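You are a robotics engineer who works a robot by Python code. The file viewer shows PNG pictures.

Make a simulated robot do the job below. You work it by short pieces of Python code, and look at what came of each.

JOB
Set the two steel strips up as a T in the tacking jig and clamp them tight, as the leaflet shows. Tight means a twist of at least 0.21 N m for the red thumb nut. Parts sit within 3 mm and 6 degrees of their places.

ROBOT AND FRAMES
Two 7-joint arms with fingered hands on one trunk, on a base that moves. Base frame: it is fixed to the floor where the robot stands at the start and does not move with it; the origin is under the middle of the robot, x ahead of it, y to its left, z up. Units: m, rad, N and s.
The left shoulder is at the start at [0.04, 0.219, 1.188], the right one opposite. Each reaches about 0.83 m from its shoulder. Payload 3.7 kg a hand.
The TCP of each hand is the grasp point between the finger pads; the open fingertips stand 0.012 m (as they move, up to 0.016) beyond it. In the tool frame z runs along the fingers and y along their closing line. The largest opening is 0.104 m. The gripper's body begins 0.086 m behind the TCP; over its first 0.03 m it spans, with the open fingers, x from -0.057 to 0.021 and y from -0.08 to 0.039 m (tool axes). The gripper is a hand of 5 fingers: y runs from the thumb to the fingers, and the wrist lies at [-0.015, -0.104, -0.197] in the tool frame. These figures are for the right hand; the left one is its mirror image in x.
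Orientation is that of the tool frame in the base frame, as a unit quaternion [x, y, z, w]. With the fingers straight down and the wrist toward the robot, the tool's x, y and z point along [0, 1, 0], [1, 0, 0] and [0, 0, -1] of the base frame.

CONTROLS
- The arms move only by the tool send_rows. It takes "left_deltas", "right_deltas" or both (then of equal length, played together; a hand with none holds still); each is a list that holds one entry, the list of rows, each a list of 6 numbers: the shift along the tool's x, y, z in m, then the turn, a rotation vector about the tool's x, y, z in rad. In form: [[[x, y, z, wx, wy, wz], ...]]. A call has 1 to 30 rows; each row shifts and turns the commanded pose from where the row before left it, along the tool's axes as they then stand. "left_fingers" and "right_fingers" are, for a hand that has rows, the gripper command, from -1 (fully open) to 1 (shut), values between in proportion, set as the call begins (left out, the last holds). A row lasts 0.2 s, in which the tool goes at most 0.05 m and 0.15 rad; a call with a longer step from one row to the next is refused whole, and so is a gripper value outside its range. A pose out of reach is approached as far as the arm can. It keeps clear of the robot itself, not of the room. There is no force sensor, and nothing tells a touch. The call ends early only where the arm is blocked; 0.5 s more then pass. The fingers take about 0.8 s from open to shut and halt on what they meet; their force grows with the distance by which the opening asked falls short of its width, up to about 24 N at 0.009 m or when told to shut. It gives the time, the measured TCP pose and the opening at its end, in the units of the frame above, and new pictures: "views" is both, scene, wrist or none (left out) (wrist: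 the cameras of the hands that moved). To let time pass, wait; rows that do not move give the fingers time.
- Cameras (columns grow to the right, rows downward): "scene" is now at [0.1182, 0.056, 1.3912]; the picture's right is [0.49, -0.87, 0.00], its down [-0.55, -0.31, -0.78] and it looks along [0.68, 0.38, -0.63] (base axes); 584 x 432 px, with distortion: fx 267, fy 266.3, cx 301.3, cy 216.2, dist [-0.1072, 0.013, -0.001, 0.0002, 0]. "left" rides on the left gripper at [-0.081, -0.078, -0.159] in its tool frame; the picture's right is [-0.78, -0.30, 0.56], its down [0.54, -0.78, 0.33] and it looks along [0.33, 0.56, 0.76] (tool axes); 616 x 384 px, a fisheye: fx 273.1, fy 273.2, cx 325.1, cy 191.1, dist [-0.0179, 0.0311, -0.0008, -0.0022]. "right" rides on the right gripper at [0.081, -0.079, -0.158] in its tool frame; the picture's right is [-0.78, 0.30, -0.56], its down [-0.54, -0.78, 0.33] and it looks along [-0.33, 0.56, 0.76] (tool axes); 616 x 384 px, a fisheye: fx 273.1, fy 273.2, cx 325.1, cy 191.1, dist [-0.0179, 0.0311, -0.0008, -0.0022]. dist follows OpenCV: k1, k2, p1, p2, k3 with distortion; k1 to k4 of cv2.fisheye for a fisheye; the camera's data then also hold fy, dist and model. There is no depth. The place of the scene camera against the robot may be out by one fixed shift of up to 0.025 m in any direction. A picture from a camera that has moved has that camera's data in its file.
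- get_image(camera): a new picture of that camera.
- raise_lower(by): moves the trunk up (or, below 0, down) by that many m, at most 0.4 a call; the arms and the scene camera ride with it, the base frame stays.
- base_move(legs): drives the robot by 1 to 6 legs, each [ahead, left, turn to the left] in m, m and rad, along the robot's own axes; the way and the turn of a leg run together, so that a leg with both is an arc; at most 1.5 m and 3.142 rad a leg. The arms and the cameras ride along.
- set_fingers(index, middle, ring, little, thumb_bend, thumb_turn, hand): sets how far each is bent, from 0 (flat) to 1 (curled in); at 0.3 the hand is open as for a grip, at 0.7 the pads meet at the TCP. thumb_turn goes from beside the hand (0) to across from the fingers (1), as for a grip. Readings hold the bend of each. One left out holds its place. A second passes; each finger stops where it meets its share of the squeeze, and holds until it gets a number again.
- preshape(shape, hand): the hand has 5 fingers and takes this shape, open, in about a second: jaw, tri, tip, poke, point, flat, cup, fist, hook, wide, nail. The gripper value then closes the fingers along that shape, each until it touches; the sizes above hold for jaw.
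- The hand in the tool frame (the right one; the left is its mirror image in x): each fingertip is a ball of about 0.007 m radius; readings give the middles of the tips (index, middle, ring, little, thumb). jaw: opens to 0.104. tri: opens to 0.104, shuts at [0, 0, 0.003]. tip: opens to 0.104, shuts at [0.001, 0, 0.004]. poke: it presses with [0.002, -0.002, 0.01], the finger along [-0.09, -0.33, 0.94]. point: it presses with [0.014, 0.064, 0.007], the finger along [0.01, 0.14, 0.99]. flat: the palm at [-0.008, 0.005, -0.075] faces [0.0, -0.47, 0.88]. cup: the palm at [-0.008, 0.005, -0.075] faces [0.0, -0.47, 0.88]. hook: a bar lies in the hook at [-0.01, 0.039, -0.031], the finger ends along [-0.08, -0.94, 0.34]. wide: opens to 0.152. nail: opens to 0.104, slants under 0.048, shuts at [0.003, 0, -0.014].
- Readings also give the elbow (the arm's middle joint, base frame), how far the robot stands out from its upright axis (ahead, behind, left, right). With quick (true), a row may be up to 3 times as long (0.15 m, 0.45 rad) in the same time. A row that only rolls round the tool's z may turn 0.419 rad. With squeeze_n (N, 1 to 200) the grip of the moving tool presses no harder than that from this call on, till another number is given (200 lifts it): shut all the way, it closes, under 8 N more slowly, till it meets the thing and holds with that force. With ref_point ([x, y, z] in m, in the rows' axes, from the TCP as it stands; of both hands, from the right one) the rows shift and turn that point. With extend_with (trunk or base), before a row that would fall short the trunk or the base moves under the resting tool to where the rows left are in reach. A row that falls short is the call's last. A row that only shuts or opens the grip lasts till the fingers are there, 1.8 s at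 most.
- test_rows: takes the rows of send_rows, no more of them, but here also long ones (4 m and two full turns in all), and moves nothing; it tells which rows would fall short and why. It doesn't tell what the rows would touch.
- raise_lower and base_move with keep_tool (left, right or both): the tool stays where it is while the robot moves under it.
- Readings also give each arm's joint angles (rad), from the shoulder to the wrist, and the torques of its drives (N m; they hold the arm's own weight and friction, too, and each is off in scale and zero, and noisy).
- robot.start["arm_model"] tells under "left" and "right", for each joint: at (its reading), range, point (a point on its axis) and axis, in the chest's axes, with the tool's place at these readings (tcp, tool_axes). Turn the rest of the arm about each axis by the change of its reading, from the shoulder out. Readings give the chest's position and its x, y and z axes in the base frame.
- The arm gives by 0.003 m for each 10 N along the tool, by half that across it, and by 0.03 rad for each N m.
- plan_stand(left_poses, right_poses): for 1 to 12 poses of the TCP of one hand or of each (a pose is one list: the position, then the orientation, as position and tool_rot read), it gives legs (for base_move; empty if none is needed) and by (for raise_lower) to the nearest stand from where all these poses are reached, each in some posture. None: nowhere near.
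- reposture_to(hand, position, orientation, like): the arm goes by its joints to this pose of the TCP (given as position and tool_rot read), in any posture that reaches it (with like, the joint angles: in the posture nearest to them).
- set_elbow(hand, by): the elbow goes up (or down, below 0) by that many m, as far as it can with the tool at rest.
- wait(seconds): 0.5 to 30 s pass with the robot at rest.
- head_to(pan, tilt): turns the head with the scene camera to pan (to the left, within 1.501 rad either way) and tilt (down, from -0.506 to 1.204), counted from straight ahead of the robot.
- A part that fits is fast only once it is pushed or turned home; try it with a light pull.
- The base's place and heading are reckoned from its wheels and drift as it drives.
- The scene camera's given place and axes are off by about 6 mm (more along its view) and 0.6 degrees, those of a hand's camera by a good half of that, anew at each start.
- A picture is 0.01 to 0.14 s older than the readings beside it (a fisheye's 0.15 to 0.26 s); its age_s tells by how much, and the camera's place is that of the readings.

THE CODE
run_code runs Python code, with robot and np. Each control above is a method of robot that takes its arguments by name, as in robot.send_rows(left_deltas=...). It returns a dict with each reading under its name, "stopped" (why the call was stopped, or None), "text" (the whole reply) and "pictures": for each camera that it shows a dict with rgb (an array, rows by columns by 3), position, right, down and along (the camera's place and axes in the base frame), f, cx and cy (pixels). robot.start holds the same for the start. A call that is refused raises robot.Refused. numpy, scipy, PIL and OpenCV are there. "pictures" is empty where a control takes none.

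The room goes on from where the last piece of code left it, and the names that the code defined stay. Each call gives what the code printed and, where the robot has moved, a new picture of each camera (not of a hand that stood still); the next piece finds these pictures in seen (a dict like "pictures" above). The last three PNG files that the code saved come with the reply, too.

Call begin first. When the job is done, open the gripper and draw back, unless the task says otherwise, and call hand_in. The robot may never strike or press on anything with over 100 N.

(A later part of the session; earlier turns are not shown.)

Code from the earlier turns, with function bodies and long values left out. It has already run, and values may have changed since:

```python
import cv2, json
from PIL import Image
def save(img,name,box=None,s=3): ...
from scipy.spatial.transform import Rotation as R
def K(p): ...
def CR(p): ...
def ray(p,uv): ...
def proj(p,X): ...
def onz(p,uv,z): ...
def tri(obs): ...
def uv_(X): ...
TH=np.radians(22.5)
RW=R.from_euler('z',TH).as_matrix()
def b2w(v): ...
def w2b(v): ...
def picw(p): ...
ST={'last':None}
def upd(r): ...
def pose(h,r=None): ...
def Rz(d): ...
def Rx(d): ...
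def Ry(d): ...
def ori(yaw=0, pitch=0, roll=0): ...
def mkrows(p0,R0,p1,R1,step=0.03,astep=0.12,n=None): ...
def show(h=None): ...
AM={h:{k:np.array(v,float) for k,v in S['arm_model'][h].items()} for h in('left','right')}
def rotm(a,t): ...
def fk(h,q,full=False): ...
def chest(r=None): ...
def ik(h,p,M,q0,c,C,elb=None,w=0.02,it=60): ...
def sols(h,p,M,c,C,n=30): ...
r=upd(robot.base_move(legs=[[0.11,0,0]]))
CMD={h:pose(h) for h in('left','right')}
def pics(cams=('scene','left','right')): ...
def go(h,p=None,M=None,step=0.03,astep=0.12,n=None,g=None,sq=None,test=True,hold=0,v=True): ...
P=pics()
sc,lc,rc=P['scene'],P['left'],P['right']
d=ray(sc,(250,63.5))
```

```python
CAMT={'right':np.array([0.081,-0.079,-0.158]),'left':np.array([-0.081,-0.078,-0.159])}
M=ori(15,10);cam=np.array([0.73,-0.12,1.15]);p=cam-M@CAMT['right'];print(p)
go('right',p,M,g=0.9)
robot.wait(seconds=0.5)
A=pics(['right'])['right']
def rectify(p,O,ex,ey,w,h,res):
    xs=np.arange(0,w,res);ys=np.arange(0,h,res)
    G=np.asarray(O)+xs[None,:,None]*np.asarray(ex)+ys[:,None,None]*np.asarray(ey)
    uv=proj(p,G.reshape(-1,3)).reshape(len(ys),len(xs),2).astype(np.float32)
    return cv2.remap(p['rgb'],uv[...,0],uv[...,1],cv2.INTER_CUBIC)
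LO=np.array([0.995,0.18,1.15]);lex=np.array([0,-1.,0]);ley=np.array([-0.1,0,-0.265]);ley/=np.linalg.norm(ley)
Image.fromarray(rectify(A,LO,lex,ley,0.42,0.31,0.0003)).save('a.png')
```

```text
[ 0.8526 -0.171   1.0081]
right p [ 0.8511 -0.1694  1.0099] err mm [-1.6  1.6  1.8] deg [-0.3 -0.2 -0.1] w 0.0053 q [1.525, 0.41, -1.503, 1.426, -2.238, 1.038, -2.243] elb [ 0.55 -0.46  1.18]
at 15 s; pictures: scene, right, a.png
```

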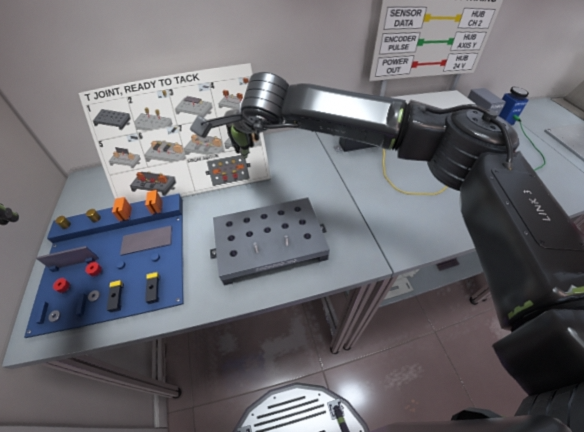

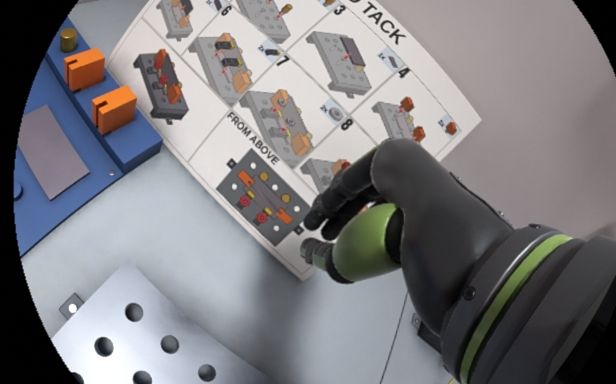

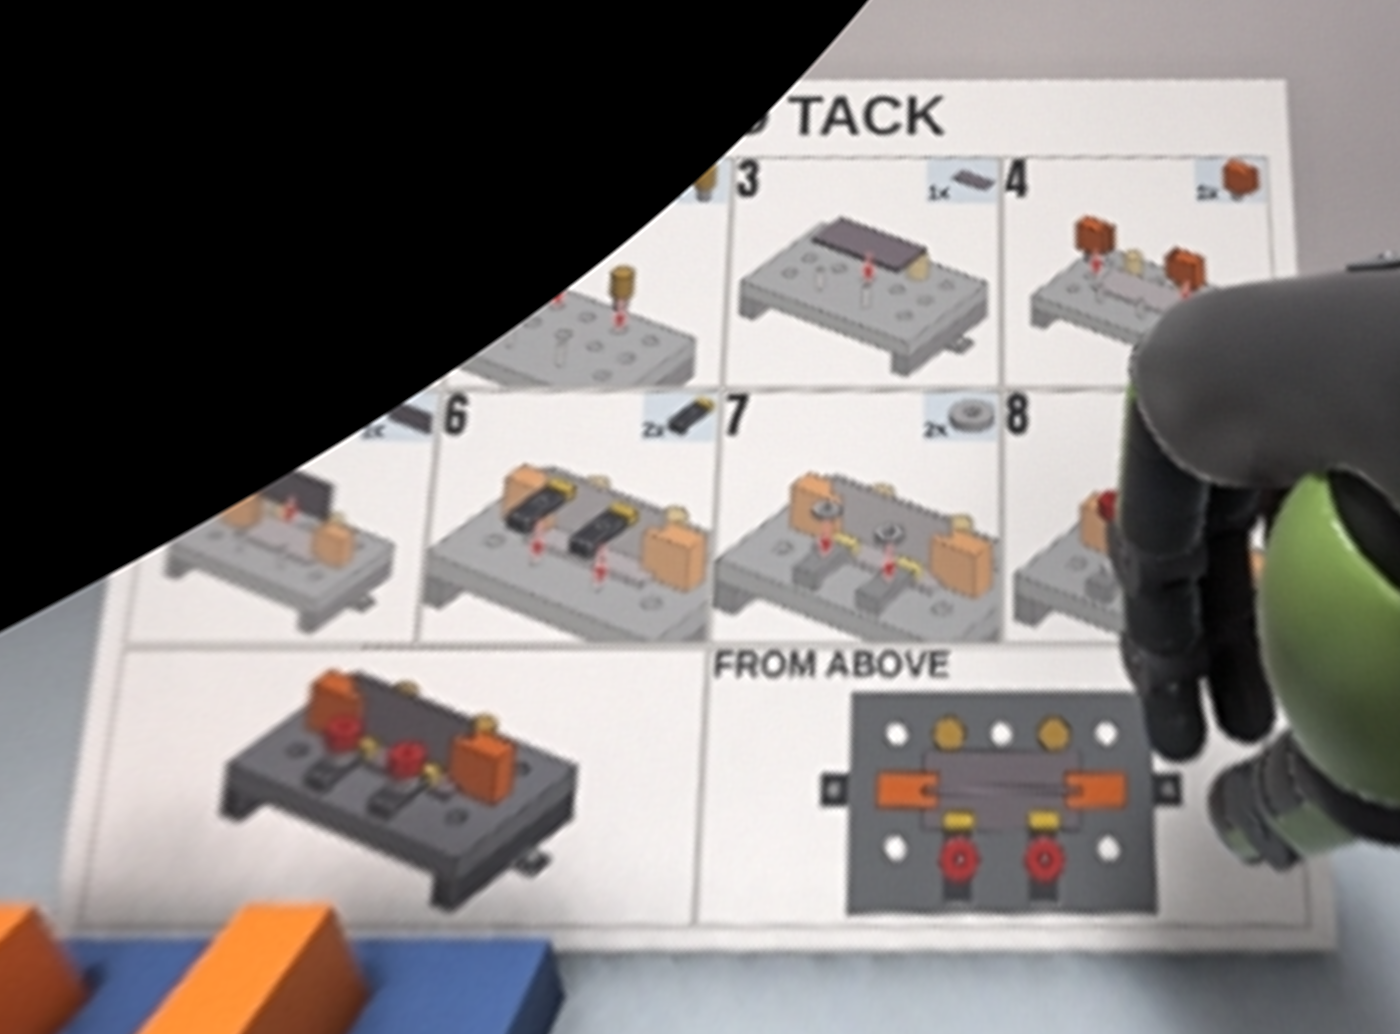

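```python
M=ori(5,12);cam=np.array([0.78,-0.19,1.13]);p=cam-M@CAMT['right'];print(p)
go('right',[0.84,-0.27,1.0],M)
go('right',p,M)
robot.wait(seconds=0.5)
A2=pics(['right'])['right']
Image.fromarray(rectify(A2,LO+lex*0.2,lex,ley,0.22,0.31,0.00025)).save('a.png')
M=ori(15,22);cam=np.array([0.72,-0.06,1.2]);p=cam-M@CAMT['right'];print(p)
go('right',[0.84,-0.26,1.06],M)
go('right',[0.85,-0.13,1.08],M)
robot.wait(seconds=0.5)
A3=pics(['right'])['right']
Image.fromarray(rectify(A3,LO,lex,ley,0.42,0.31,0.0003)).save('b.png')
```

```text
[ 0.8968 -0.2611  0.9919]
right p [ 0.8401 -0.2681  1.0016] err mm [0.1 1.9 1.6] deg [-0.1 -0.2  0.1] w 0.0053 q [1.497, 0.649, -1.506, 1.614, -2.344, 1.075, -2.1] elb [ 0.51 -0.52  1.17]
right p [ 0.8969 -0.2587  0.9921] err mm [0.1 2.4 0.2] deg [-0.1 -0.2  0.1] w 0.0053 q [1.491, 0.501, -1.51, 1.312, -2.292, 0.963, -2.227] elb [ 0.53 -0.48  1.17]
[ 0.8689 -0.104   1.0831]
right p [ 0.8396 -0.2582  1.0597] err mm [-0.4  1.8 -0.3] deg [-0.1 -0.2 -0. ] w 0.0053 q [1.532, 0.74, -1.461, 1.721, -2.365, 0.92, -2.194] elb [ 0.5  -0.54  1.18]
right p [ 0.8493 -0.1269  1.0815] err mm [-0.7  3.1  1.5] deg [-0.2 -0.3 -0. ] w 0.0053 q [1.581, 0.374, -1.459, 1.543, -2.433, 1.08, -2.065] elb [ 0.55 -0.44  1.19]
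at 23 s; pictures: scene, right, a.png, b.png
```

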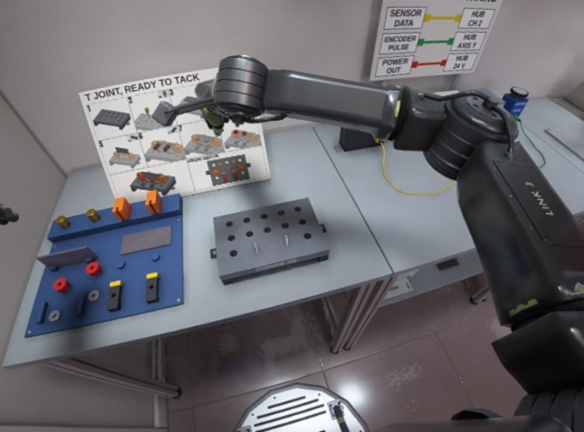

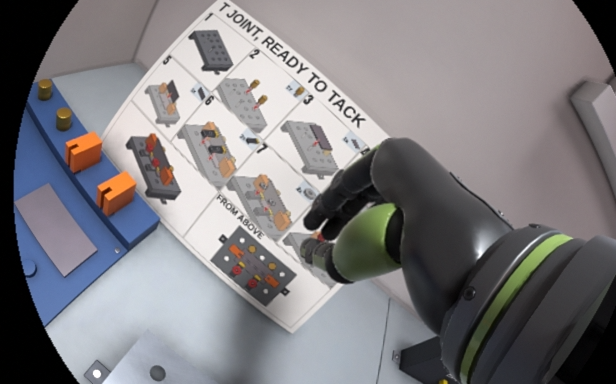

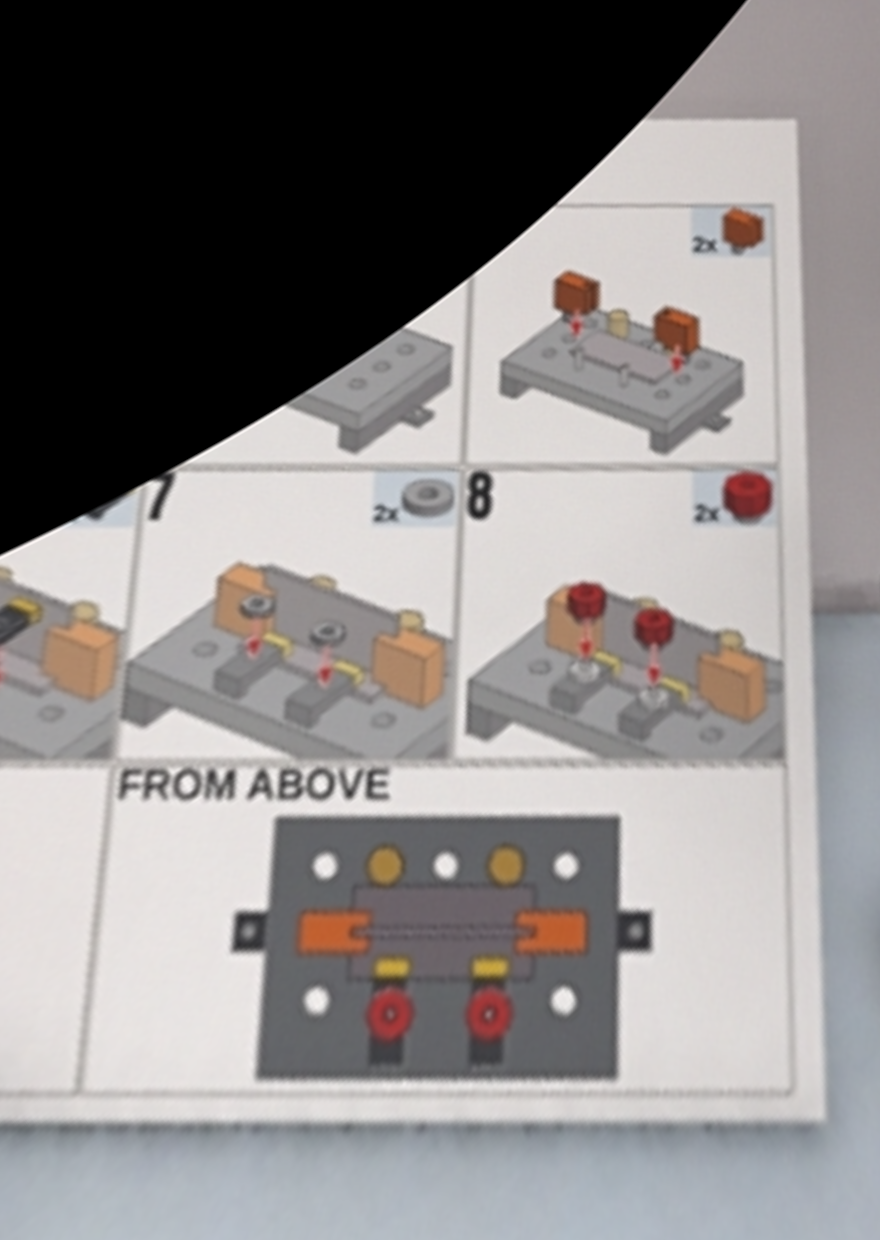

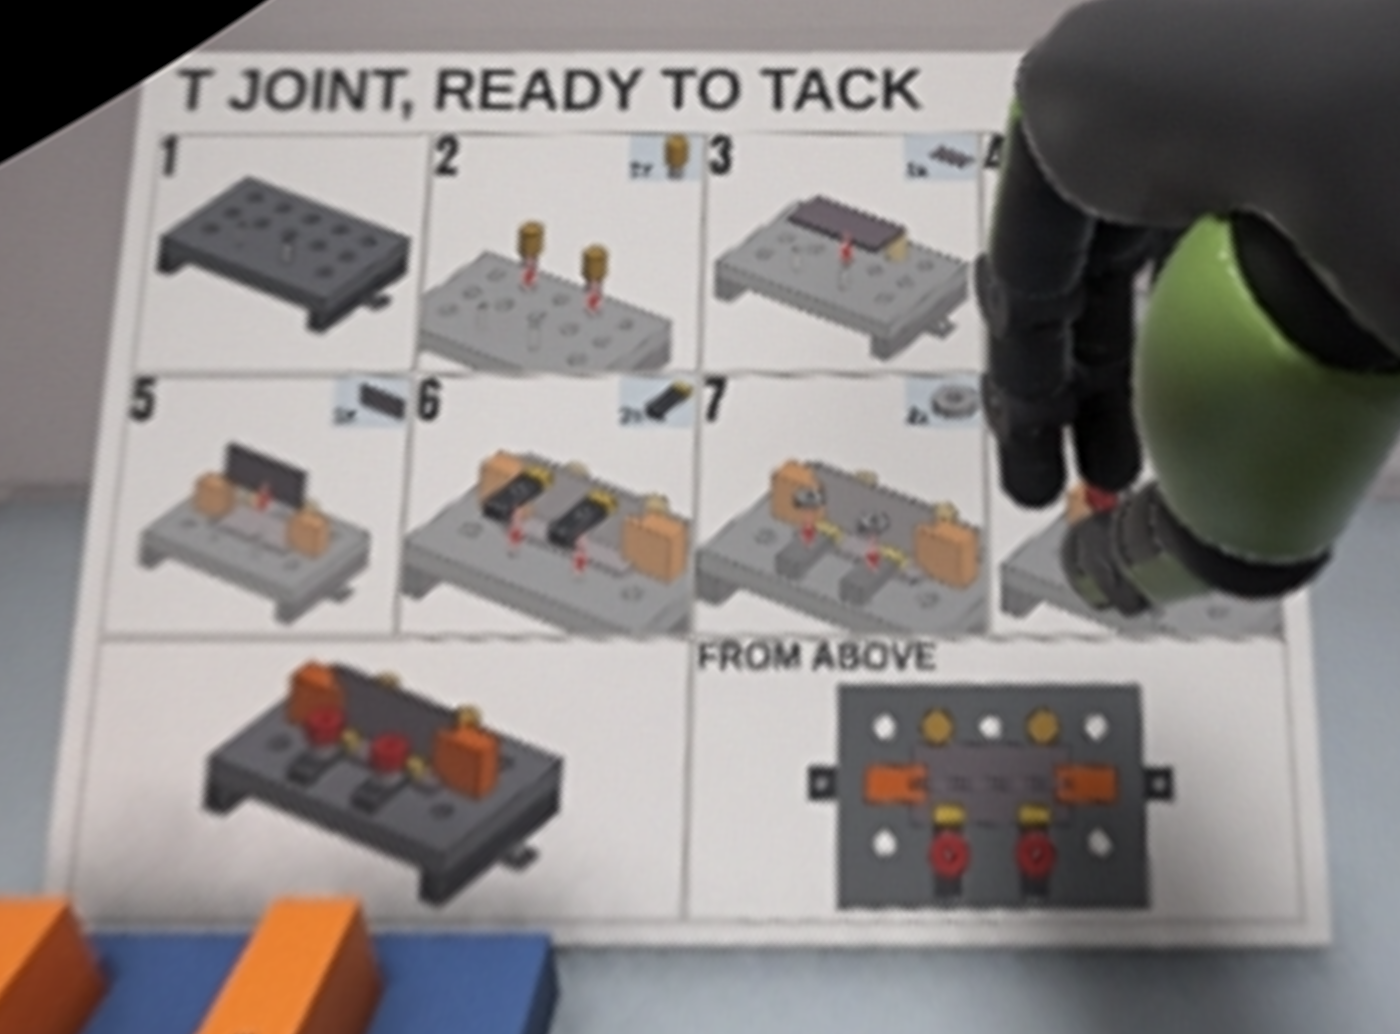

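```python
go('right',[0.62,-0.36,1.12],ori(15),g=-1)
c,C=chest()
q0=np.array(ST['last']['left_joint angles'])
for tp,M in [((0.62,0.1,1.15),ori(-20)),((0.85,0.1,1.2),ori(0,30))]:
    q1,e,el=ik('left',tp,M,[1.6,0.8,-1.8,2.0,0.7,-1.2,1.3],c,C);print(q1,e,el)
    for s in np.linspace(0,1,9):
        p,MM,pts,_=fk('left',q0+(q1-q0)*s,True);print(round(s,2),'tcp',c+C@p,'elb',c+C@pts[3],'wr',c+C@pts[5])
help(robot.reposture_to)
```

```text
right p [ 0.6195 -0.3584  1.1206] err mm [-0.5  1.6  0.6] deg [-0.1 -0.1  0. ] w 0.096 q [1.768, 1.203, -1.29, 2.229, -1.682, 1.429, -2.363] elb [ 0.37 -0.63  1.22]
[ 2.0861  1.2094 -1.5647  2.1719  1.6079 -1.3514  0.6756] 9.048309083232866e-07 [0.3702 0.3806 1.2558]
0.0 tcp [0.5877 0.1716 1.1318] elb [ 0.3235 -0.0014  1.4861] wr [0.4834 0.1881 1.329 ]
0.12 tcp [0.4824 0.3824 1.1323] elb [0.3522 0.0644 1.4914] wr [0.4029 0.3007 1.3248]
0.25 tcp [0.2433 0.4835 1.142 ] elb [0.3755 0.127  1.482 ] wr [0.2854 0.3544 1.3197]
0.38 tcp [-0.0035  0.4074  1.2238] elb [0.393  0.1834 1.4612] wr [0.1729 0.3366 1.3418]
0.5 tcp [-0.0986  0.2     1.3804] elb [0.405  0.233  1.4319] wr [0.1151 0.2641 1.398 ]
0.62 tcp [ 0.0331 -0.009   1.5248] elb [0.4113 0.2768 1.3957] wr [0.1448 0.1756 1.4656]
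0.75 tcp [ 0.3137 -0.0991  1.5416] elb [0.4102 0.3161 1.353 ] wr [0.2577 0.1138 1.5014]
0.88 tcp [ 0.5603 -0.0402  1.3901] elb [0.3978 0.3512 1.3053] wr [0.4083 0.1056 1.4657]
1.0 tcp [0.62 0.1  1.15] elb [0.3702 0.3806 1.2558] wr [0.5269 0.1499 1.3472]
[ 1.8994  0.8827 -1.6043  1.7249  0.8534 -1.0345  1.0673] 3.523949791146654e-05 [0.4613 0.3224 1.2605]
0.0 tcp [0.5877 0.1716 1.1318] elb [ 0.3235 -0.0014  1.4861] wr [0.4834 0.1881 1.329 ]
0.12 tcp [0.4937 0.3865 1.1515] elb [0.3585 0.0514 1.4877] wr [0.4157 0.3001 1.3426]
0.25 tcp [0.2739 0.5101 1.2027] elb [0.3894 0.1009 1.4777] wr [0.3087 0.3593 1.3643]
0.38 tcp [0.0399 0.4702 1.3317] elb [0.416  0.1452 1.4585] wr [0.2068 0.3464 1.4145]
0.5 tcp [-0.0562  0.283   1.5244] elb [0.4389 0.1843 1.4317] wr [0.1646 0.2708 1.4903]
0.62 tcp [0.0766 0.0512 1.6864] elb [0.458  0.2199 1.3977] wr [0.218  0.1685 1.5587]
0.75 tcp [ 0.3895 -0.0945  1.6981] elb [0.4709 0.2541 1.3566] wr [0.3597 0.087  1.5708]
0.88 tcp [ 0.7093 -0.0735  1.5105] elb [0.4735 0.2883 1.3096] wr [0.5346 0.0647 1.4898]
1.0 tcp [0.85 0.1  1.2 ] elb [0.4613 0.3224 1.2605] wr [0.6609 0.115  1.3185]
Help on function call in module __main__:

call(**given)
at 26 s; pictures: scene, right
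```

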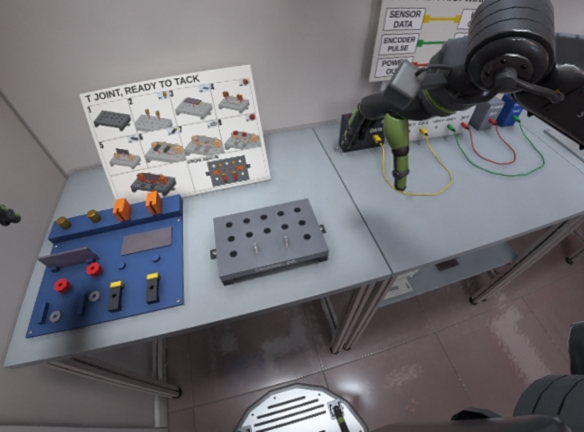

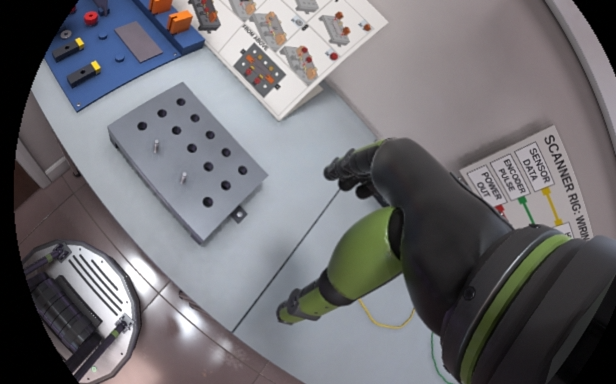

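```python
r=upd(robot.head_to(pan=-1.5,tilt=0.9)); save(r['pictures']['scene'],'a.png',None,2)
print(picw(r['pictures']['scene'])['along'])
r=upd(robot.head_to(pan=1.5,tilt=0.4)); save(r['pictures']['scene'],'b.png',None,2)
r=upd(robot.head_to(pan=0.1,tilt=0.75))
```

```text
[ 0.0372 -0.6186 -0.7848]
at 34 s; pictures: scene, a.png, b.png
```

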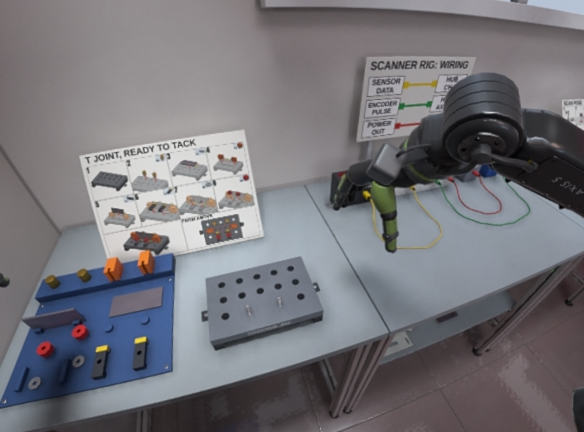

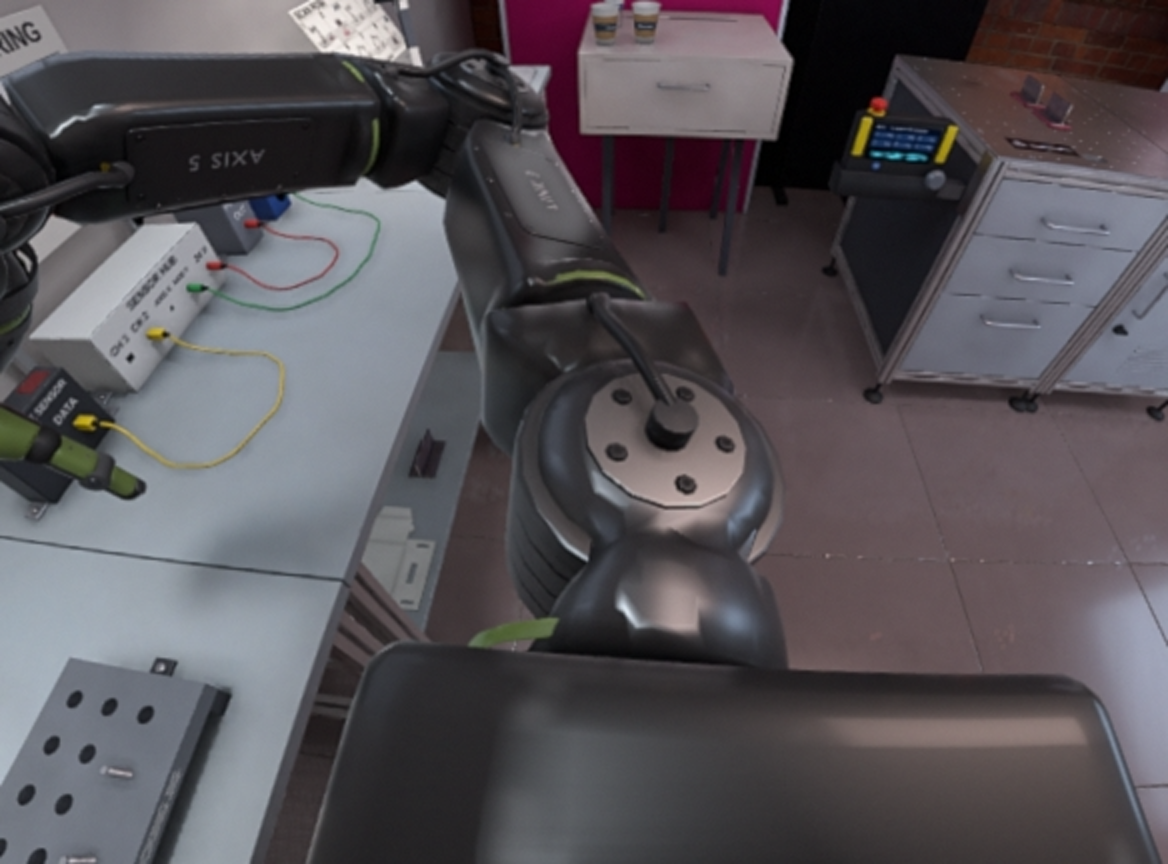

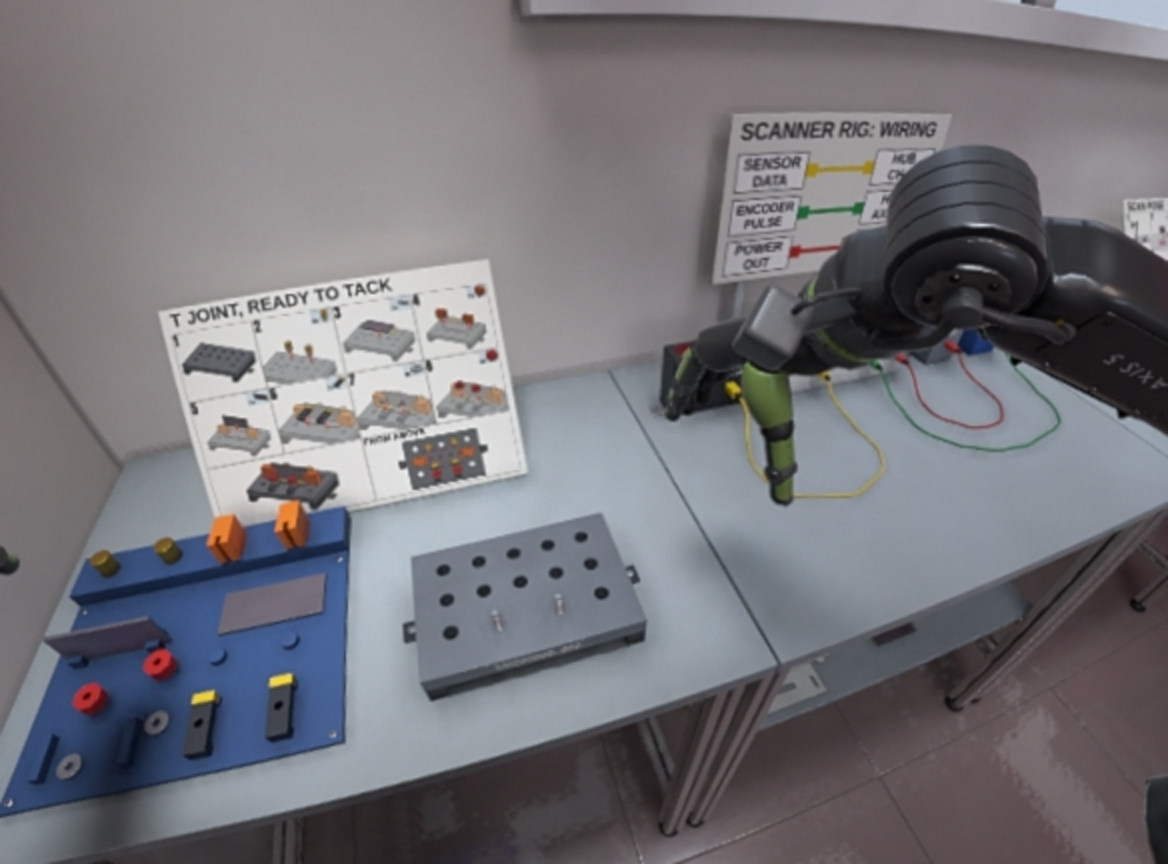

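```python
print(r['text'][-500:])
r=upd(robot.base_move(legs=[[-0.22,0,0],[0,-0.3,0]]))
print(r['stopped'],r['robot x, y, heading'],b2w(r['chest position']))
CMD={h:pose(h) for h in('left','right')}
show()
```

```text
0011]]
right_joint angles: [1.768, 1.203, -1.288, 2.227, -1.682, 1.429, -2.365]
right_joint torques: [8.63, -1.02, 5.53, -1.23, -0.55, -0.55, -0.07]
right_elbow: [0.5878, -0.442, 1.2195]
trunk travel left (down, up): [-0.424, 0.047]
robot x, y, heading: [0.2408, -0.0339, 0.378]
stands out: [0.489, 0.325, 0.363, 0.578]
chest position: [0.245, -0.0342, 1.1893]
chest axes: [[0.9279, 0.3729, -0.0011], [-0.3729, 0.9279, 0.0011], [0.0015, -0.0007, 1.0]]
head pan, tilt: [-0.302, 0.698]
cut short: leg 1
None [0.1545, -0.4014, 0.375] [-0.0103 -0.4285  1.1894]
left p [ 0.3692 -0.1341  1.131 ] err mm [0. 0. 0.] deg [0. 0. 0.] w 0.1035 q [2.958, -0.337, 2.494, 2.306, 1.304, 0.702, 1.637] elb [ 0.1  -0.31  1.49]
right p [ 0.3937 -0.6663  1.1203] err mm [0. 0. 0.] deg [0. 0. 0.] w 0.096 q [1.768, 1.203, -1.288, 2.227, -1.682, 1.429, -2.365] elb [ 0.15 -0.94  1.22]
at 40 s; pictures: scene, right, left
```

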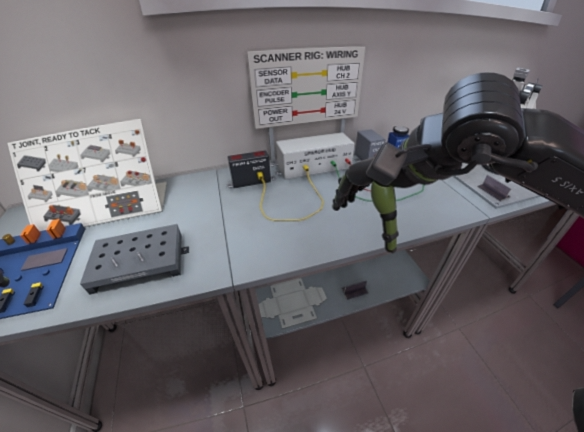

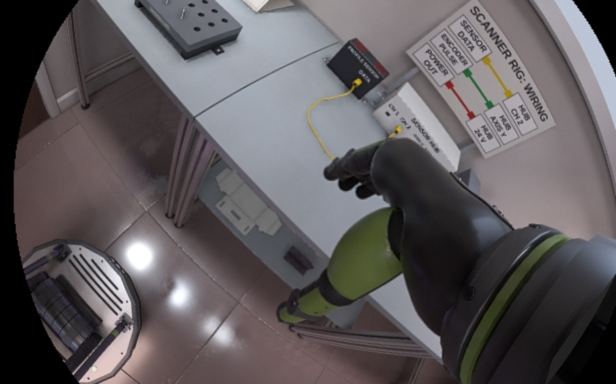

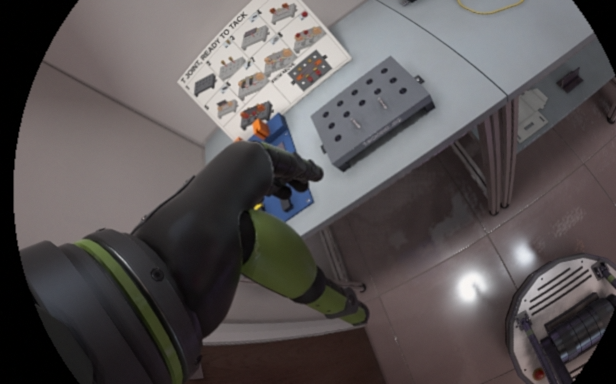

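```python
go('left',[0.52,-0.12,1.17],ori(0,10))
c,C=chest()
def repost(h,p,M,like):
    q=R.from_matrix(RW@M).as_quat()
    try:
        r=upd(robot.reposture_to(hand=h,position=[float(x) for x in w2b(p)],orientation=[float(x) for x in q],like=[float(x) for x in like]))
        print(r['stopped'],r['text'][-200:]); CMD[h]=(np.array(p,float),M); show(h); return True
    except robot.Refused as e:
        print('refused',e); return False
tp=[0.52,-0.15,1.17];M=ori(-10,10)
q1,e,el=ik('left',tp,M,[1.6,0.8,-1.8,2.0,0.7,-1.2,1.3],c,C);print(q1,e,el)
repost('left',tp,M,q1)
```

```text
left p [ 0.5193 -0.1178  1.17  ] err mm [-0.7  2.2  0. ] deg [-0.1  0.3  0.2] w 0.1035 q [2.735, -0.208, 2.559, 1.862, 1.391, 0.613, 1.777] elb [ 0.17 -0.26  1.47]
[ 2.0208  1.1433 -1.6161  1.8476  1.4044 -1.1761  0.6118] 4.256365231728368e-05 [0.1726 0.067  1.2557]
refused it found no way there; nothing moved
at 44 s; pictures: scene, left
```

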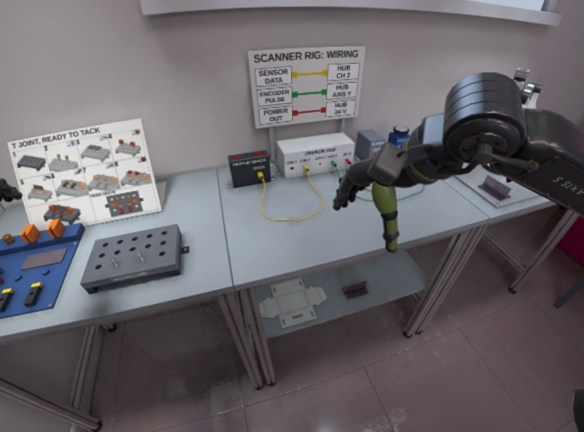

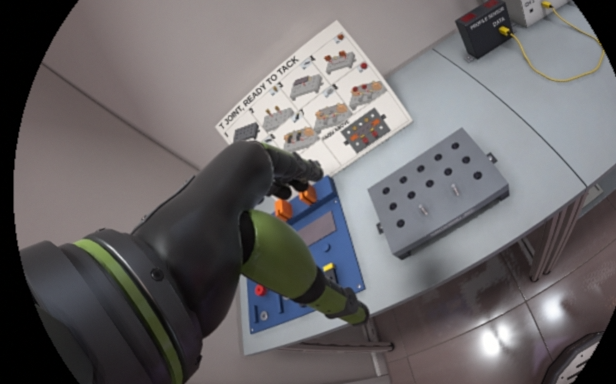

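```python
q0=np.array(ST['last']['left_joint angles'])
WP=[q0,[2.3,0.15,2.3,1.1,1.3,0.3,1.5],[1.95,0.3,2.0,0.5,1.3,0.0,1.3],[1.9,0.3,1.0,0.45,1.2,-0.2,1.2],[1.8,0.3,0.0,0.45,1.1,-0.3,1.1],[1.85,0.35,-0.9,0.5,1.0,-0.4,1.0],[1.9,0.55,-1.6,0.9,1.1,-0.7,0.9],q1]
WP=[np.array(x,float) for x in WP]
for a,b in zip(WP[:-1],WP[1:]):
    for s in (0.5,1):
        p,MM,pts,_=fk('left',a+(b-a)*s,True);print('tcp',c+C@p,'elb',c+C@pts[3],'wr',c+C@pts[5])
```

```text
tcp [0.5934 0.0219 1.1964] elb [ 0.2303 -0.2111  1.4395] wr [ 0.4419 -0.0267  1.3537]
tcp [0.6277 0.1674 1.2225] elb [ 0.2747 -0.1535  1.3884] wr [0.4804 0.0512 1.3443]
tcp [0.6505 0.2373 1.2792] elb [ 0.2995 -0.1289  1.3424] wr [0.5096 0.0761 1.3444]
tcp [0.6852 0.2484 1.3275] elb [ 0.3141 -0.105   1.2934] wr [0.5422 0.0763 1.3285]
tcp [0.6403 0.2538 1.4652] elb [ 0.3127 -0.1033  1.2953] wr [0.5227 0.0831 1.381 ]
tcp [0.6351 0.1733 1.5807] elb [ 0.313  -0.1062  1.2975] wr [0.5174 0.0582 1.4292]
tcp [0.6699 0.0578 1.6187] elb [ 0.318  -0.1132  1.2905] wr [0.5292 0.0132 1.4506]
tcp [ 0.7296 -0.0687  1.5828] elb [ 0.3247 -0.1224  1.2792] wr [ 0.5547 -0.0465  1.4451]
tcp [ 0.7559 -0.1455  1.5475] elb [ 0.3232 -0.123   1.2847] wr [ 0.5604 -0.0896  1.4542]
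tcp [ 0.7873 -0.1829  1.472 ] elb [ 0.3223 -0.122   1.2865] wr [ 0.5737 -0.126   1.438 ]
tcp [ 0.7837 -0.1979  1.3984] elb [ 0.3131 -0.095   1.2851] wr [ 0.5676 -0.1451  1.4224]
tcp [ 0.7707 -0.176   1.2736] elb [ 0.301  -0.067   1.2814] wr [ 0.5683 -0.1536  1.3663]
tcp [ 0.6635 -0.1607  1.2294] elb [0.2449 0.0097 1.2761] wr [ 0.4899 -0.1249  1.3659]
tcp [ 0.52 -0.15  1.17] elb [0.1726 0.067  1.2557] wr [ 0.3875 -0.1114  1.3461]
at 44 s; pictures: none, as the robot has not moved
```

```python
def repq(h,q):
    c,C=chest();p,M=fk(h,q);return repost(h,c+C@p,C@M,q)
def repost(h,p,M,like):
    q=R.from_matrix(RW@M).as_quat()
    try:
        r=upd(robot.reposture_to(hand=h,position=[float(x) for x in w2b(p)],orientation=[float(x) for x in q],like=[float(x) for x in like]))
        if r['stopped']: print(r['stopped'])
        CMD[h]=(np.array(p,float),M); show(h); return r['stopped'] is None
    except robot.Refused as e:
        print('refused',e); return False
for w in WP[1:]:
    if not repq('left',w): break
    if np.abs(np.array(ST['last']['left_joint angles'])-w).max()>0.5: print('differs');break
```

```text
left p [0.627  0.169  1.2219] err mm [-0.7  1.6 -0.6] deg [ 0.1  0.1 -0. ] w 0.1035 q [2.299, 0.134, 2.274, 1.114, 1.349, 0.314, 1.47] elb [ 0.28 -0.15  1.39]
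left p [0.687  0.2517 1.3263] err mm [2.1 2.9 0.2] deg [0.1 0.1 0. ] w 0.1035 q [1.99, 0.305, 2.117, 0.52, 1.215, -0.035, 1.253] elb [ 0.31 -0.1   1.3 ]
left p [0.6373 0.1755 1.5782] err mm [ 2.1  1.2 -0.9] deg [0.  0.1 0.1] w 0.1035 q [1.908, 0.293, 1.016, 0.456, 1.173, -0.199, 1.203] elb [ 0.31 -0.11  1.29]
left p [ 0.7315 -0.0642  1.5795] err mm [ 1.8  1.7 -0.4] deg [-0.1  0.1  0.1] w 0.1035 q [1.787, 0.286, 0.066, 0.482, 1.004, -0.323, 1.136] elb [ 0.32 -0.12  1.27]
left p [ 0.7878 -0.1817  1.4718] err mm [ 0.3 -0.6  1.3] deg [ 0.1  0.  -0. ] w 0.1035 q [1.841, 0.367, -0.902, 0.545, 0.953, -0.415, 1.056] elb [ 0.32 -0.11  1.28]
left p [ 0.7695 -0.1749  1.2745] err mm [-1.8 -0.3  0.4] deg [ 0.1  0.  -0.2] w 0.1035 q [1.925, 0.557, -1.635, 0.918, 1.117, -0.698, 0.913] elb [ 0.29 -0.06  1.28]
left p [ 0.519  -0.1487  1.1699] err mm [-1.   0.3  1.2] deg [-0.2 -0.  -0.1] w 0.1035 q [1.99, 1.145, -1.566, 1.857, 1.4, -1.201, 0.614] elb [0.17 0.07 1.25]
at 62 s; pictures: scene, left
```

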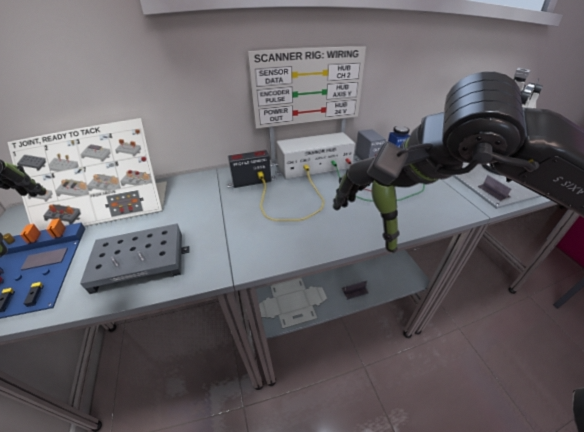

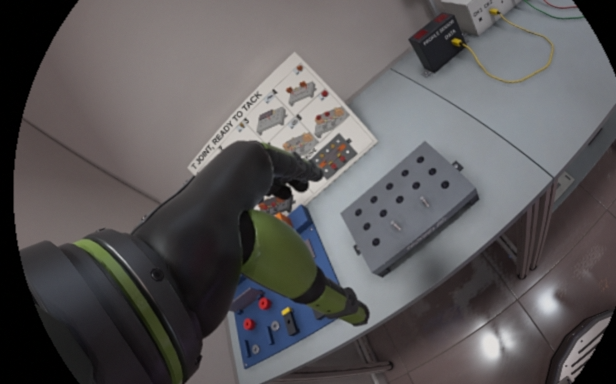

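```python
def scan(h,p,c,C,yaws,qs):
    out=[]
    lo,hi=AM[h]['range'].T
    for y in yaws:
        best=None
        for q0 in qs:
            q0=np.array(q0,float); s=1 if h=='left' else -1
            q0[6]=np.clip(q0[6]+s*np.radians(y),-2.8,2.8)
            q,e,el=ik(h,p,ori(y),q0,c,C)
            if e<1e-3 and q[5]<0 and q[2]<0:
                m=np.minimum(q-lo,hi-q).min()
                if best is None or m>best[0]: best=(m,el)
        out.append('%4d:'%y+('   --    ' if best is None else '%.2f/%.2f'%(best[0],best[1][1])))
    return ' '.join(out)
qs=[[1.6,0.8,-1.6,1.8,0.9,-1.2,1.1],[1.2,0.6,-1.2,1.8,0.5,-1.4,1.2],[1.9,0.5,-2.0,1.8,0.9,-1.0,1.1]]
for c in ([0.25,-0.15,1.22],[0.28,-0.18,1.22]):
    c=np.array(c);print(c)
    for n,p in [('pin',(0.84,0.31,0.92)),('post',(0.84,0.07,0.92)),('wash',(0.62,0.29,0.88)),('clamp',(0.63,0.07,0.88)),('postR',(0.71,-0.27,0.93)),('studL',(0.66,-0.16,0.93)),('studR',(0.66,-0.22,0.93))]:
        print('%6s'%n,scan('left',p,c,np.eye(3),[90,60,30,0,-30,-60,-90,-120,-150],qs))
    for n,p in [('post',(0.84,0.07,0.92)),('clamp',(0.63,0.07,0.88)),('studL',(0.66,-0.16,0.93)),('studR',(0.66,-0.22,0.93))]:
        print('R%5s'%n,scan('right',p,c,np.eye(3),[-60,-30,0,30,60,90,120,150],qs))
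```

```text
[ 0.25 -0.15  1.22]
   pin   90:0.54/0.25   60:0.74/0.30   30:0.97/0.33    0:1.16/0.34  -30:0.83/0.32  -60:   --      -90:   --     -120:   --     -150:   --    
  post   90:0.35/0.11   60:0.46/0.19   30:0.72/0.24    0:0.90/0.28  -30:1.06/0.28  -60:0.98/0.27  -90:0.65/0.21 -120:   --     -150:   --    
  wash   90:0.37/0.36   60:0.39/0.38   30:0.38/0.39    0:0.49/0.39  -30:0.69/0.39  -60:0.62/0.38  -90:0.67/0.37 -120:0.46/0.36 -150:0.33/0.33
 clamp   90:0.05/0.24   60:0.26/0.23   30:0.21/0.31    0:0.18/0.34  -30:0.28/0.36  -60:0.46/0.36  -90:0.66/0.34 -120:0.76/0.32 -150:0.53/0.28
 postR   90:   --       60:   --       30:0.18/-0.02    0:0.37/0.04  -30:0.52/0.09  -60:0.60/0.11  -90:0.55/0.10 -120:0.39/0.05 -150:0.06/-0.06
 studL   90:0.03/-0.04   60:0.25/0.03   30:0.35/0.07    0:0.48/0.13  -30:0.44/0.20  -60:0.54/0.22  -90:0.74/0.21 -120:0.78/0.18 -150:0.62/0.12
 studR   90:0.03/-0.06   60:0.15/-0.03   30:0.29/0.01    0:0.46/0.07  -30:0.57/0.13  -60:0.64/0.16  -90:0.76/0.16 -120:0.64/0.12 -150:0.45/0.06
R post  -60:   --      -30:   --        0:   --       30:   --       60:   --       90:   --      120:   --      150:   --    
Rclamp  -60:   --      -30:   --        0:0.03/-0.24   30:0.20/-0.29   60:0.31/-0.32   90:0.30/-0.32  120:0.16/-0.28  150:   --    
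RstudL  -60:0.25/-0.35  -30:0.35/-0.39    0:0.44/-0.45   30:0.41/-0.51   60:0.51/-0.52   90:0.72/-0.51  120:0.78/-0.49  150:0.62/-0.43
RstudR  -60:0.24/-0.40  -30:0.39/-0.45    0:0.32/-0.53   30:0.32/-0.56   60:0.46/-0.57   90:0.67/-0.57  120:0.76/-0.54  150:0.60/-0.48
[ 0.28 -0.18  1.22]
   pin   90:0.55/0.25   60:0.74/0.30   30:1.01/0.32    0:1.22/0.32  -30:0.89/0.30  -60:   --      -90:   --     -120:   --     -150:   --    
  post   90:0.32/0.13   60:0.44/0.20   30:0.71/0.25    0:0.81/0.28  -30:0.95/0.29  -60:0.96/0.27  -90:0.69/0.22 -120:0.31/0.13 -150:   --    
  wash   90:0.41/0.35   60:0.36/0.35   30:0.37/0.35    0:0.51/0.35  -30:0.72/0.35  -60:0.53/0.36  -90:0.65/0.35 -120:0.45/0.34 -150:0.28/0.33
 clamp   90:0.03/0.24   60:0.23/0.23   30:0.11/0.29    0:0.11/0.34  -30:0.22/0.35  -60:0.40/0.35  -90:0.59/0.33 -120:0.75/0.31 -150:0.50/0.28
 postR   90:   --       60:0.08/-0.08   30:0.23/-0.03    0:0.42/0.04  -30:0.62/0.09  -60:0.71/0.12  -90:0.68/0.11 -120:0.55/0.06 -150:0.34/-0.00
 studL   90:0.03/-0.09   60:0.14/0.02   30:0.30/0.06    0:0.32/0.12  -30:0.29/0.19  -60:0.39/0.22  -90:0.58/0.22 -120:0.82/0.18 -150:0.64/0.13
 studR   90:   --       60:0.18/-0.03   30:0.28/0.01    0:0.47/0.06  -30:0.40/0.12  -60:0.48/0.17  -90:0.66/0.17 -120:0.76/0.13 -150:0.58/0.08
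R post  -60:   --      -30:   --        0:   --       30:   --       60:   --       90:   --      120:   --      150:   --    
Rclamp  -60:   --      -30:   --        0:   --       30:0.10/-0.29   60:0.21/-0.32   90:0.22/-0.32  120:0.09/-0.29  150:   --    
RstudL  -60:0.16/-0.35  -30:0.28/-0.39    0:0.42/-0.44   30:0.37/-0.51   60:0.45/-0.53   90:0.64/-0.52  120:0.81/-0.51  150:0.63/-0.45
RstudR  -60:0.14/-0.40  -30:0.31/-0.44    0:0.28/-0.50   30:0.26/-0.57   60:0.37/-0.59   90:0.57/-0.57  120:0.80/-0.56  150:0.63/-0.50
at 62 s; pictures: none, as the robot has not moved
```

```python
c,C=chest()
q0=np.array(ST['last']['right_joint angles'])
qf,e,el=ik('right',[0.48,-0.62,1.15],ori(30,10),[1.8,1.0,-1.4,2.0,1.4,-1.3,0.7],c,C);print(qf,e)
WP=[q0,[1.85,1.0,-1.4,1.85,-1.6,0.5,-2.3],[1.85,1.0,-1.4,1.8,-0.7,0.0,-1.4],[1.85,1.0,-1.4,1.8,0.3,0.0,-0.4],[1.85,1.0,-1.4,1.8,1.3,-0.4,0.5],qf]
WP=[np.array(x,float) for x in WP]
for a,b in zip(WP[:-1],WP[1:]):
    for s in (0.5,1):
        p,MM,pts,_=fk('right',a+(b-a)*s,True);print('tcp',c+C@p,'wr',c+C@pts[5])
print(pose('left')[0])
```

```text
[ 1.7704  1.0424 -1.3474  1.9503  1.4883 -1.1437  0.4367] 3.133436849709659e-07
tcp [ 0.4661 -0.5833  1.1936] wr [ 0.3414 -0.7052  1.3336]
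tcp [ 0.5219 -0.5348  1.295 ] wr [ 0.3855 -0.7044  1.3467]
tcp [ 0.4958 -0.5154  1.3814] wr [ 0.3903 -0.7098  1.3484]
tcp [ 0.5138 -0.5612  1.4602] wr [ 0.3949 -0.7152  1.35  ]
tcp [ 0.542  -0.5844  1.4561] wr [ 0.3949 -0.7153  1.35  ]
tcp [ 0.5617 -0.5865  1.425 ] wr [ 0.3949 -0.7153  1.35  ]
tcp [ 0.5812 -0.5935  1.3716] wr [ 0.3949 -0.7153  1.35  ]
tcp [ 0.5619 -0.5704  1.316 ] wr [ 0.3949 -0.7153  1.35  ]
tcp [ 0.5355 -0.5892  1.2264] wr [ 0.3823 -0.7082  1.3378]
tcp [ 0.48 -0.62  1.15] wr [ 0.3688 -0.7015  1.3261]
[ 0.519  -0.1487  1.1699]
at 62 s; pictures: none, as the robot has not moved
```

```python
for w in WP[1:]:
    if not repq('right',w): break
    if np.abs(np.array(ST['last']['right_joint angles'])-w).max()>0.7: print('differs');break
go('right',[0.42,-0.66,1.13],ori(20))
go('left',[0.45,-0.2,1.13],ori(-10))
x,y,hd=ST['last']['robot x, y, heading'];cur=b2w([x,y,0]);print(cur,hd)
d=Rz(-np.degrees(hd-TH))@(np.array([0.15,-0.155,0])-cur);print(d)
r=upd(robot.base_move(legs=[[0,float(d[1]),0],[float(d[0]),0,0]]))
print(r['stopped'],r['robot x, y, heading'],b2w(r['chest position']))
CMD={h:pose(h) for h in('left','right')}
r=upd(robot.head_to(pan=0.0,tilt=1.1));print(r['text'][-100:])
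save(r['pictures']['scene'],'a.png',None,2)
```

```text
right p [ 0.5206 -0.5345  1.2952] err mm [-1.3  0.3  0.2] deg [-0.2 -0.  -0.4] w 0.096 q [1.791, 1.002, -1.318, 1.868, -1.641, 0.543, -2.281] elb [ 0.2  -0.91  1.24]
right p [ 0.5148 -0.5612  1.4615] err mm [ 0.1  1.6 -0. ] deg [ 0.1 -0.   0.2] w 0.096 q [1.84, 1.009, -1.386, 1.806, -0.766, 0.003, -1.333] elb [ 0.2  -0.9   1.24]
right p [ 0.5625 -0.5873  1.4272] err mm [0.1 0.9 0.4] deg [0.3 0.1 0.3] w 0.096 q [1.847, 1.011, -1.393, 1.806, 0.215, 0.005, -0.309] elb [ 0.2  -0.91  1.25]
right p [ 0.5631 -0.5724  1.3174] err mm [ 0.5 -0.3 -0.3] deg [-0.2  0.1 -0.1] w 0.096 q [1.997, 1.016, -1.583, 1.803, 1.332, -0.326, 0.534] elb [ 0.19 -0.91  1.27]
right p [ 0.4805 -0.6207  1.1477] err mm [-0.1 -0.2 -2.2] deg [ 0.2 -0.2 -0.1] w 0.096 q [1.7, 1.051, -1.276, 1.97, 1.461, -1.161, 0.438] elb [ 0.19 -0.91  1.22]
right p [ 0.419  -0.6624  1.1294] err mm [-1.  -2.4 -0.6] deg [ 0.2 -0.   0.1] w 0.096 q [1.758, 1.154, -1.276, 2.105, 1.508, -1.395, 0.616] elb [ 0.16 -0.93  1.22]
left p [ 0.45   -0.199   1.1304] err mm [0.  1.  0.4] deg [ 0.1 -0.2  0.2] w 0.1035 q [2.002, 1.108, -1.581, 2.068, 1.44, -1.365, 0.84] elb [0.18 0.06 1.25]
[-0.0109 -0.43    0.    ] 0.375
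[0.156  0.2778 0.    ]
None [0.1941, -0.0797, 0.368] [ 0.1548 -0.1509  1.1864]
6, 0.3608, -0.0017], [-0.3608, 0.9326, 0.0001], [0.0016, 0.0005, 1.0]]
head pan, tilt: [-0.002, 1.1]
at 84 s; pictures: scene, right, left, a.png
```

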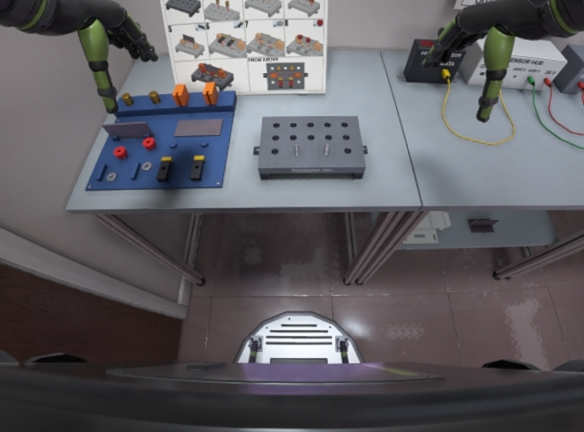

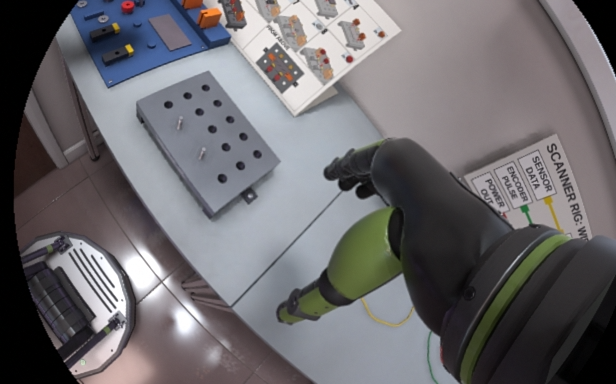

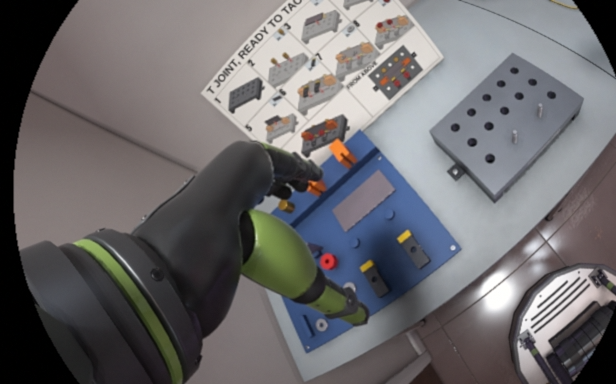

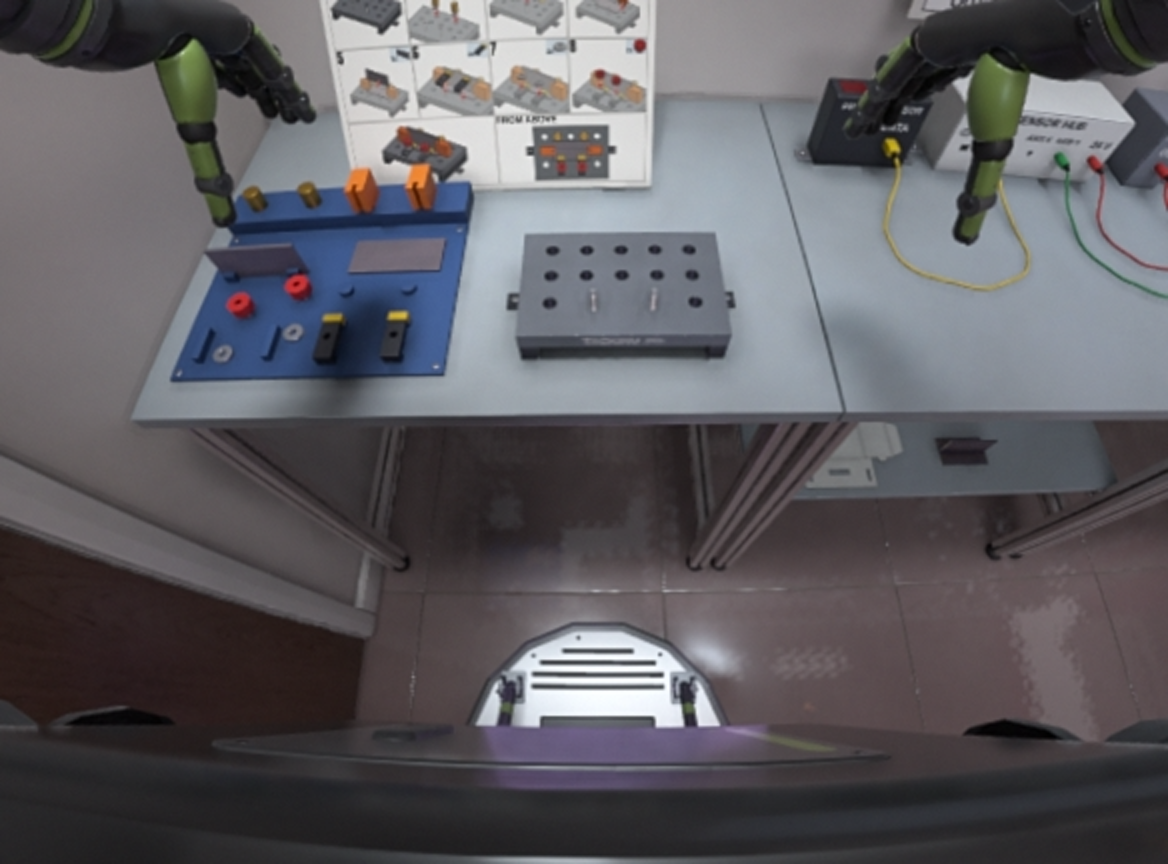

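```python
sc=picw(r['pictures']['scene'])
leg=onz(sc,(347,283),0);print(leg,onz(sc,(184,318),0),onz(sc,(188,290),0))
c,C=chest();tgt=c[:2]+np.array([0.08,0]);print(np.linalg.norm(leg[:2]-tgt))
if np.linalg.norm(leg[:2]-tgt)>0.39:
    r=upd(robot.base_move(legs=[[0.08,0,0]]))
    print(r['stopped'],r['robot x, y, heading'],b2w(r['chest position']))
    CMD={h:pose(h) for h in('left','right')}
    show()
r=upd(robot.head_to(pan=0.1,tilt=0.85))
```

```text
[ 0.5493 -0.3926  0.    ] [0.3888 0.4193 0.    ] [0.5273 0.4181 0.    ]
0.39679462611389815
None [0.2742, -0.0522, 0.368] [ 0.2357 -0.1528  1.1853]
left p [0.6964 0.0721 1.1296] err mm [0. 0. 0.] deg [0. 0. 0.] w 0.1035 q [2.0, 1.105, -1.58, 2.063, 1.447, -1.367, 0.836] elb [0.43 0.33 1.25]
right p [ 0.6621 -0.3902  1.1286] err mm [0. 0. 0.] deg [0. 0. 0.] w 0.096 q [1.759, 1.152, -1.276, 2.103, 1.511, -1.396, 0.614] elb [ 0.4  -0.66  1.22]
at 89 s; pictures: scene, right, left
```

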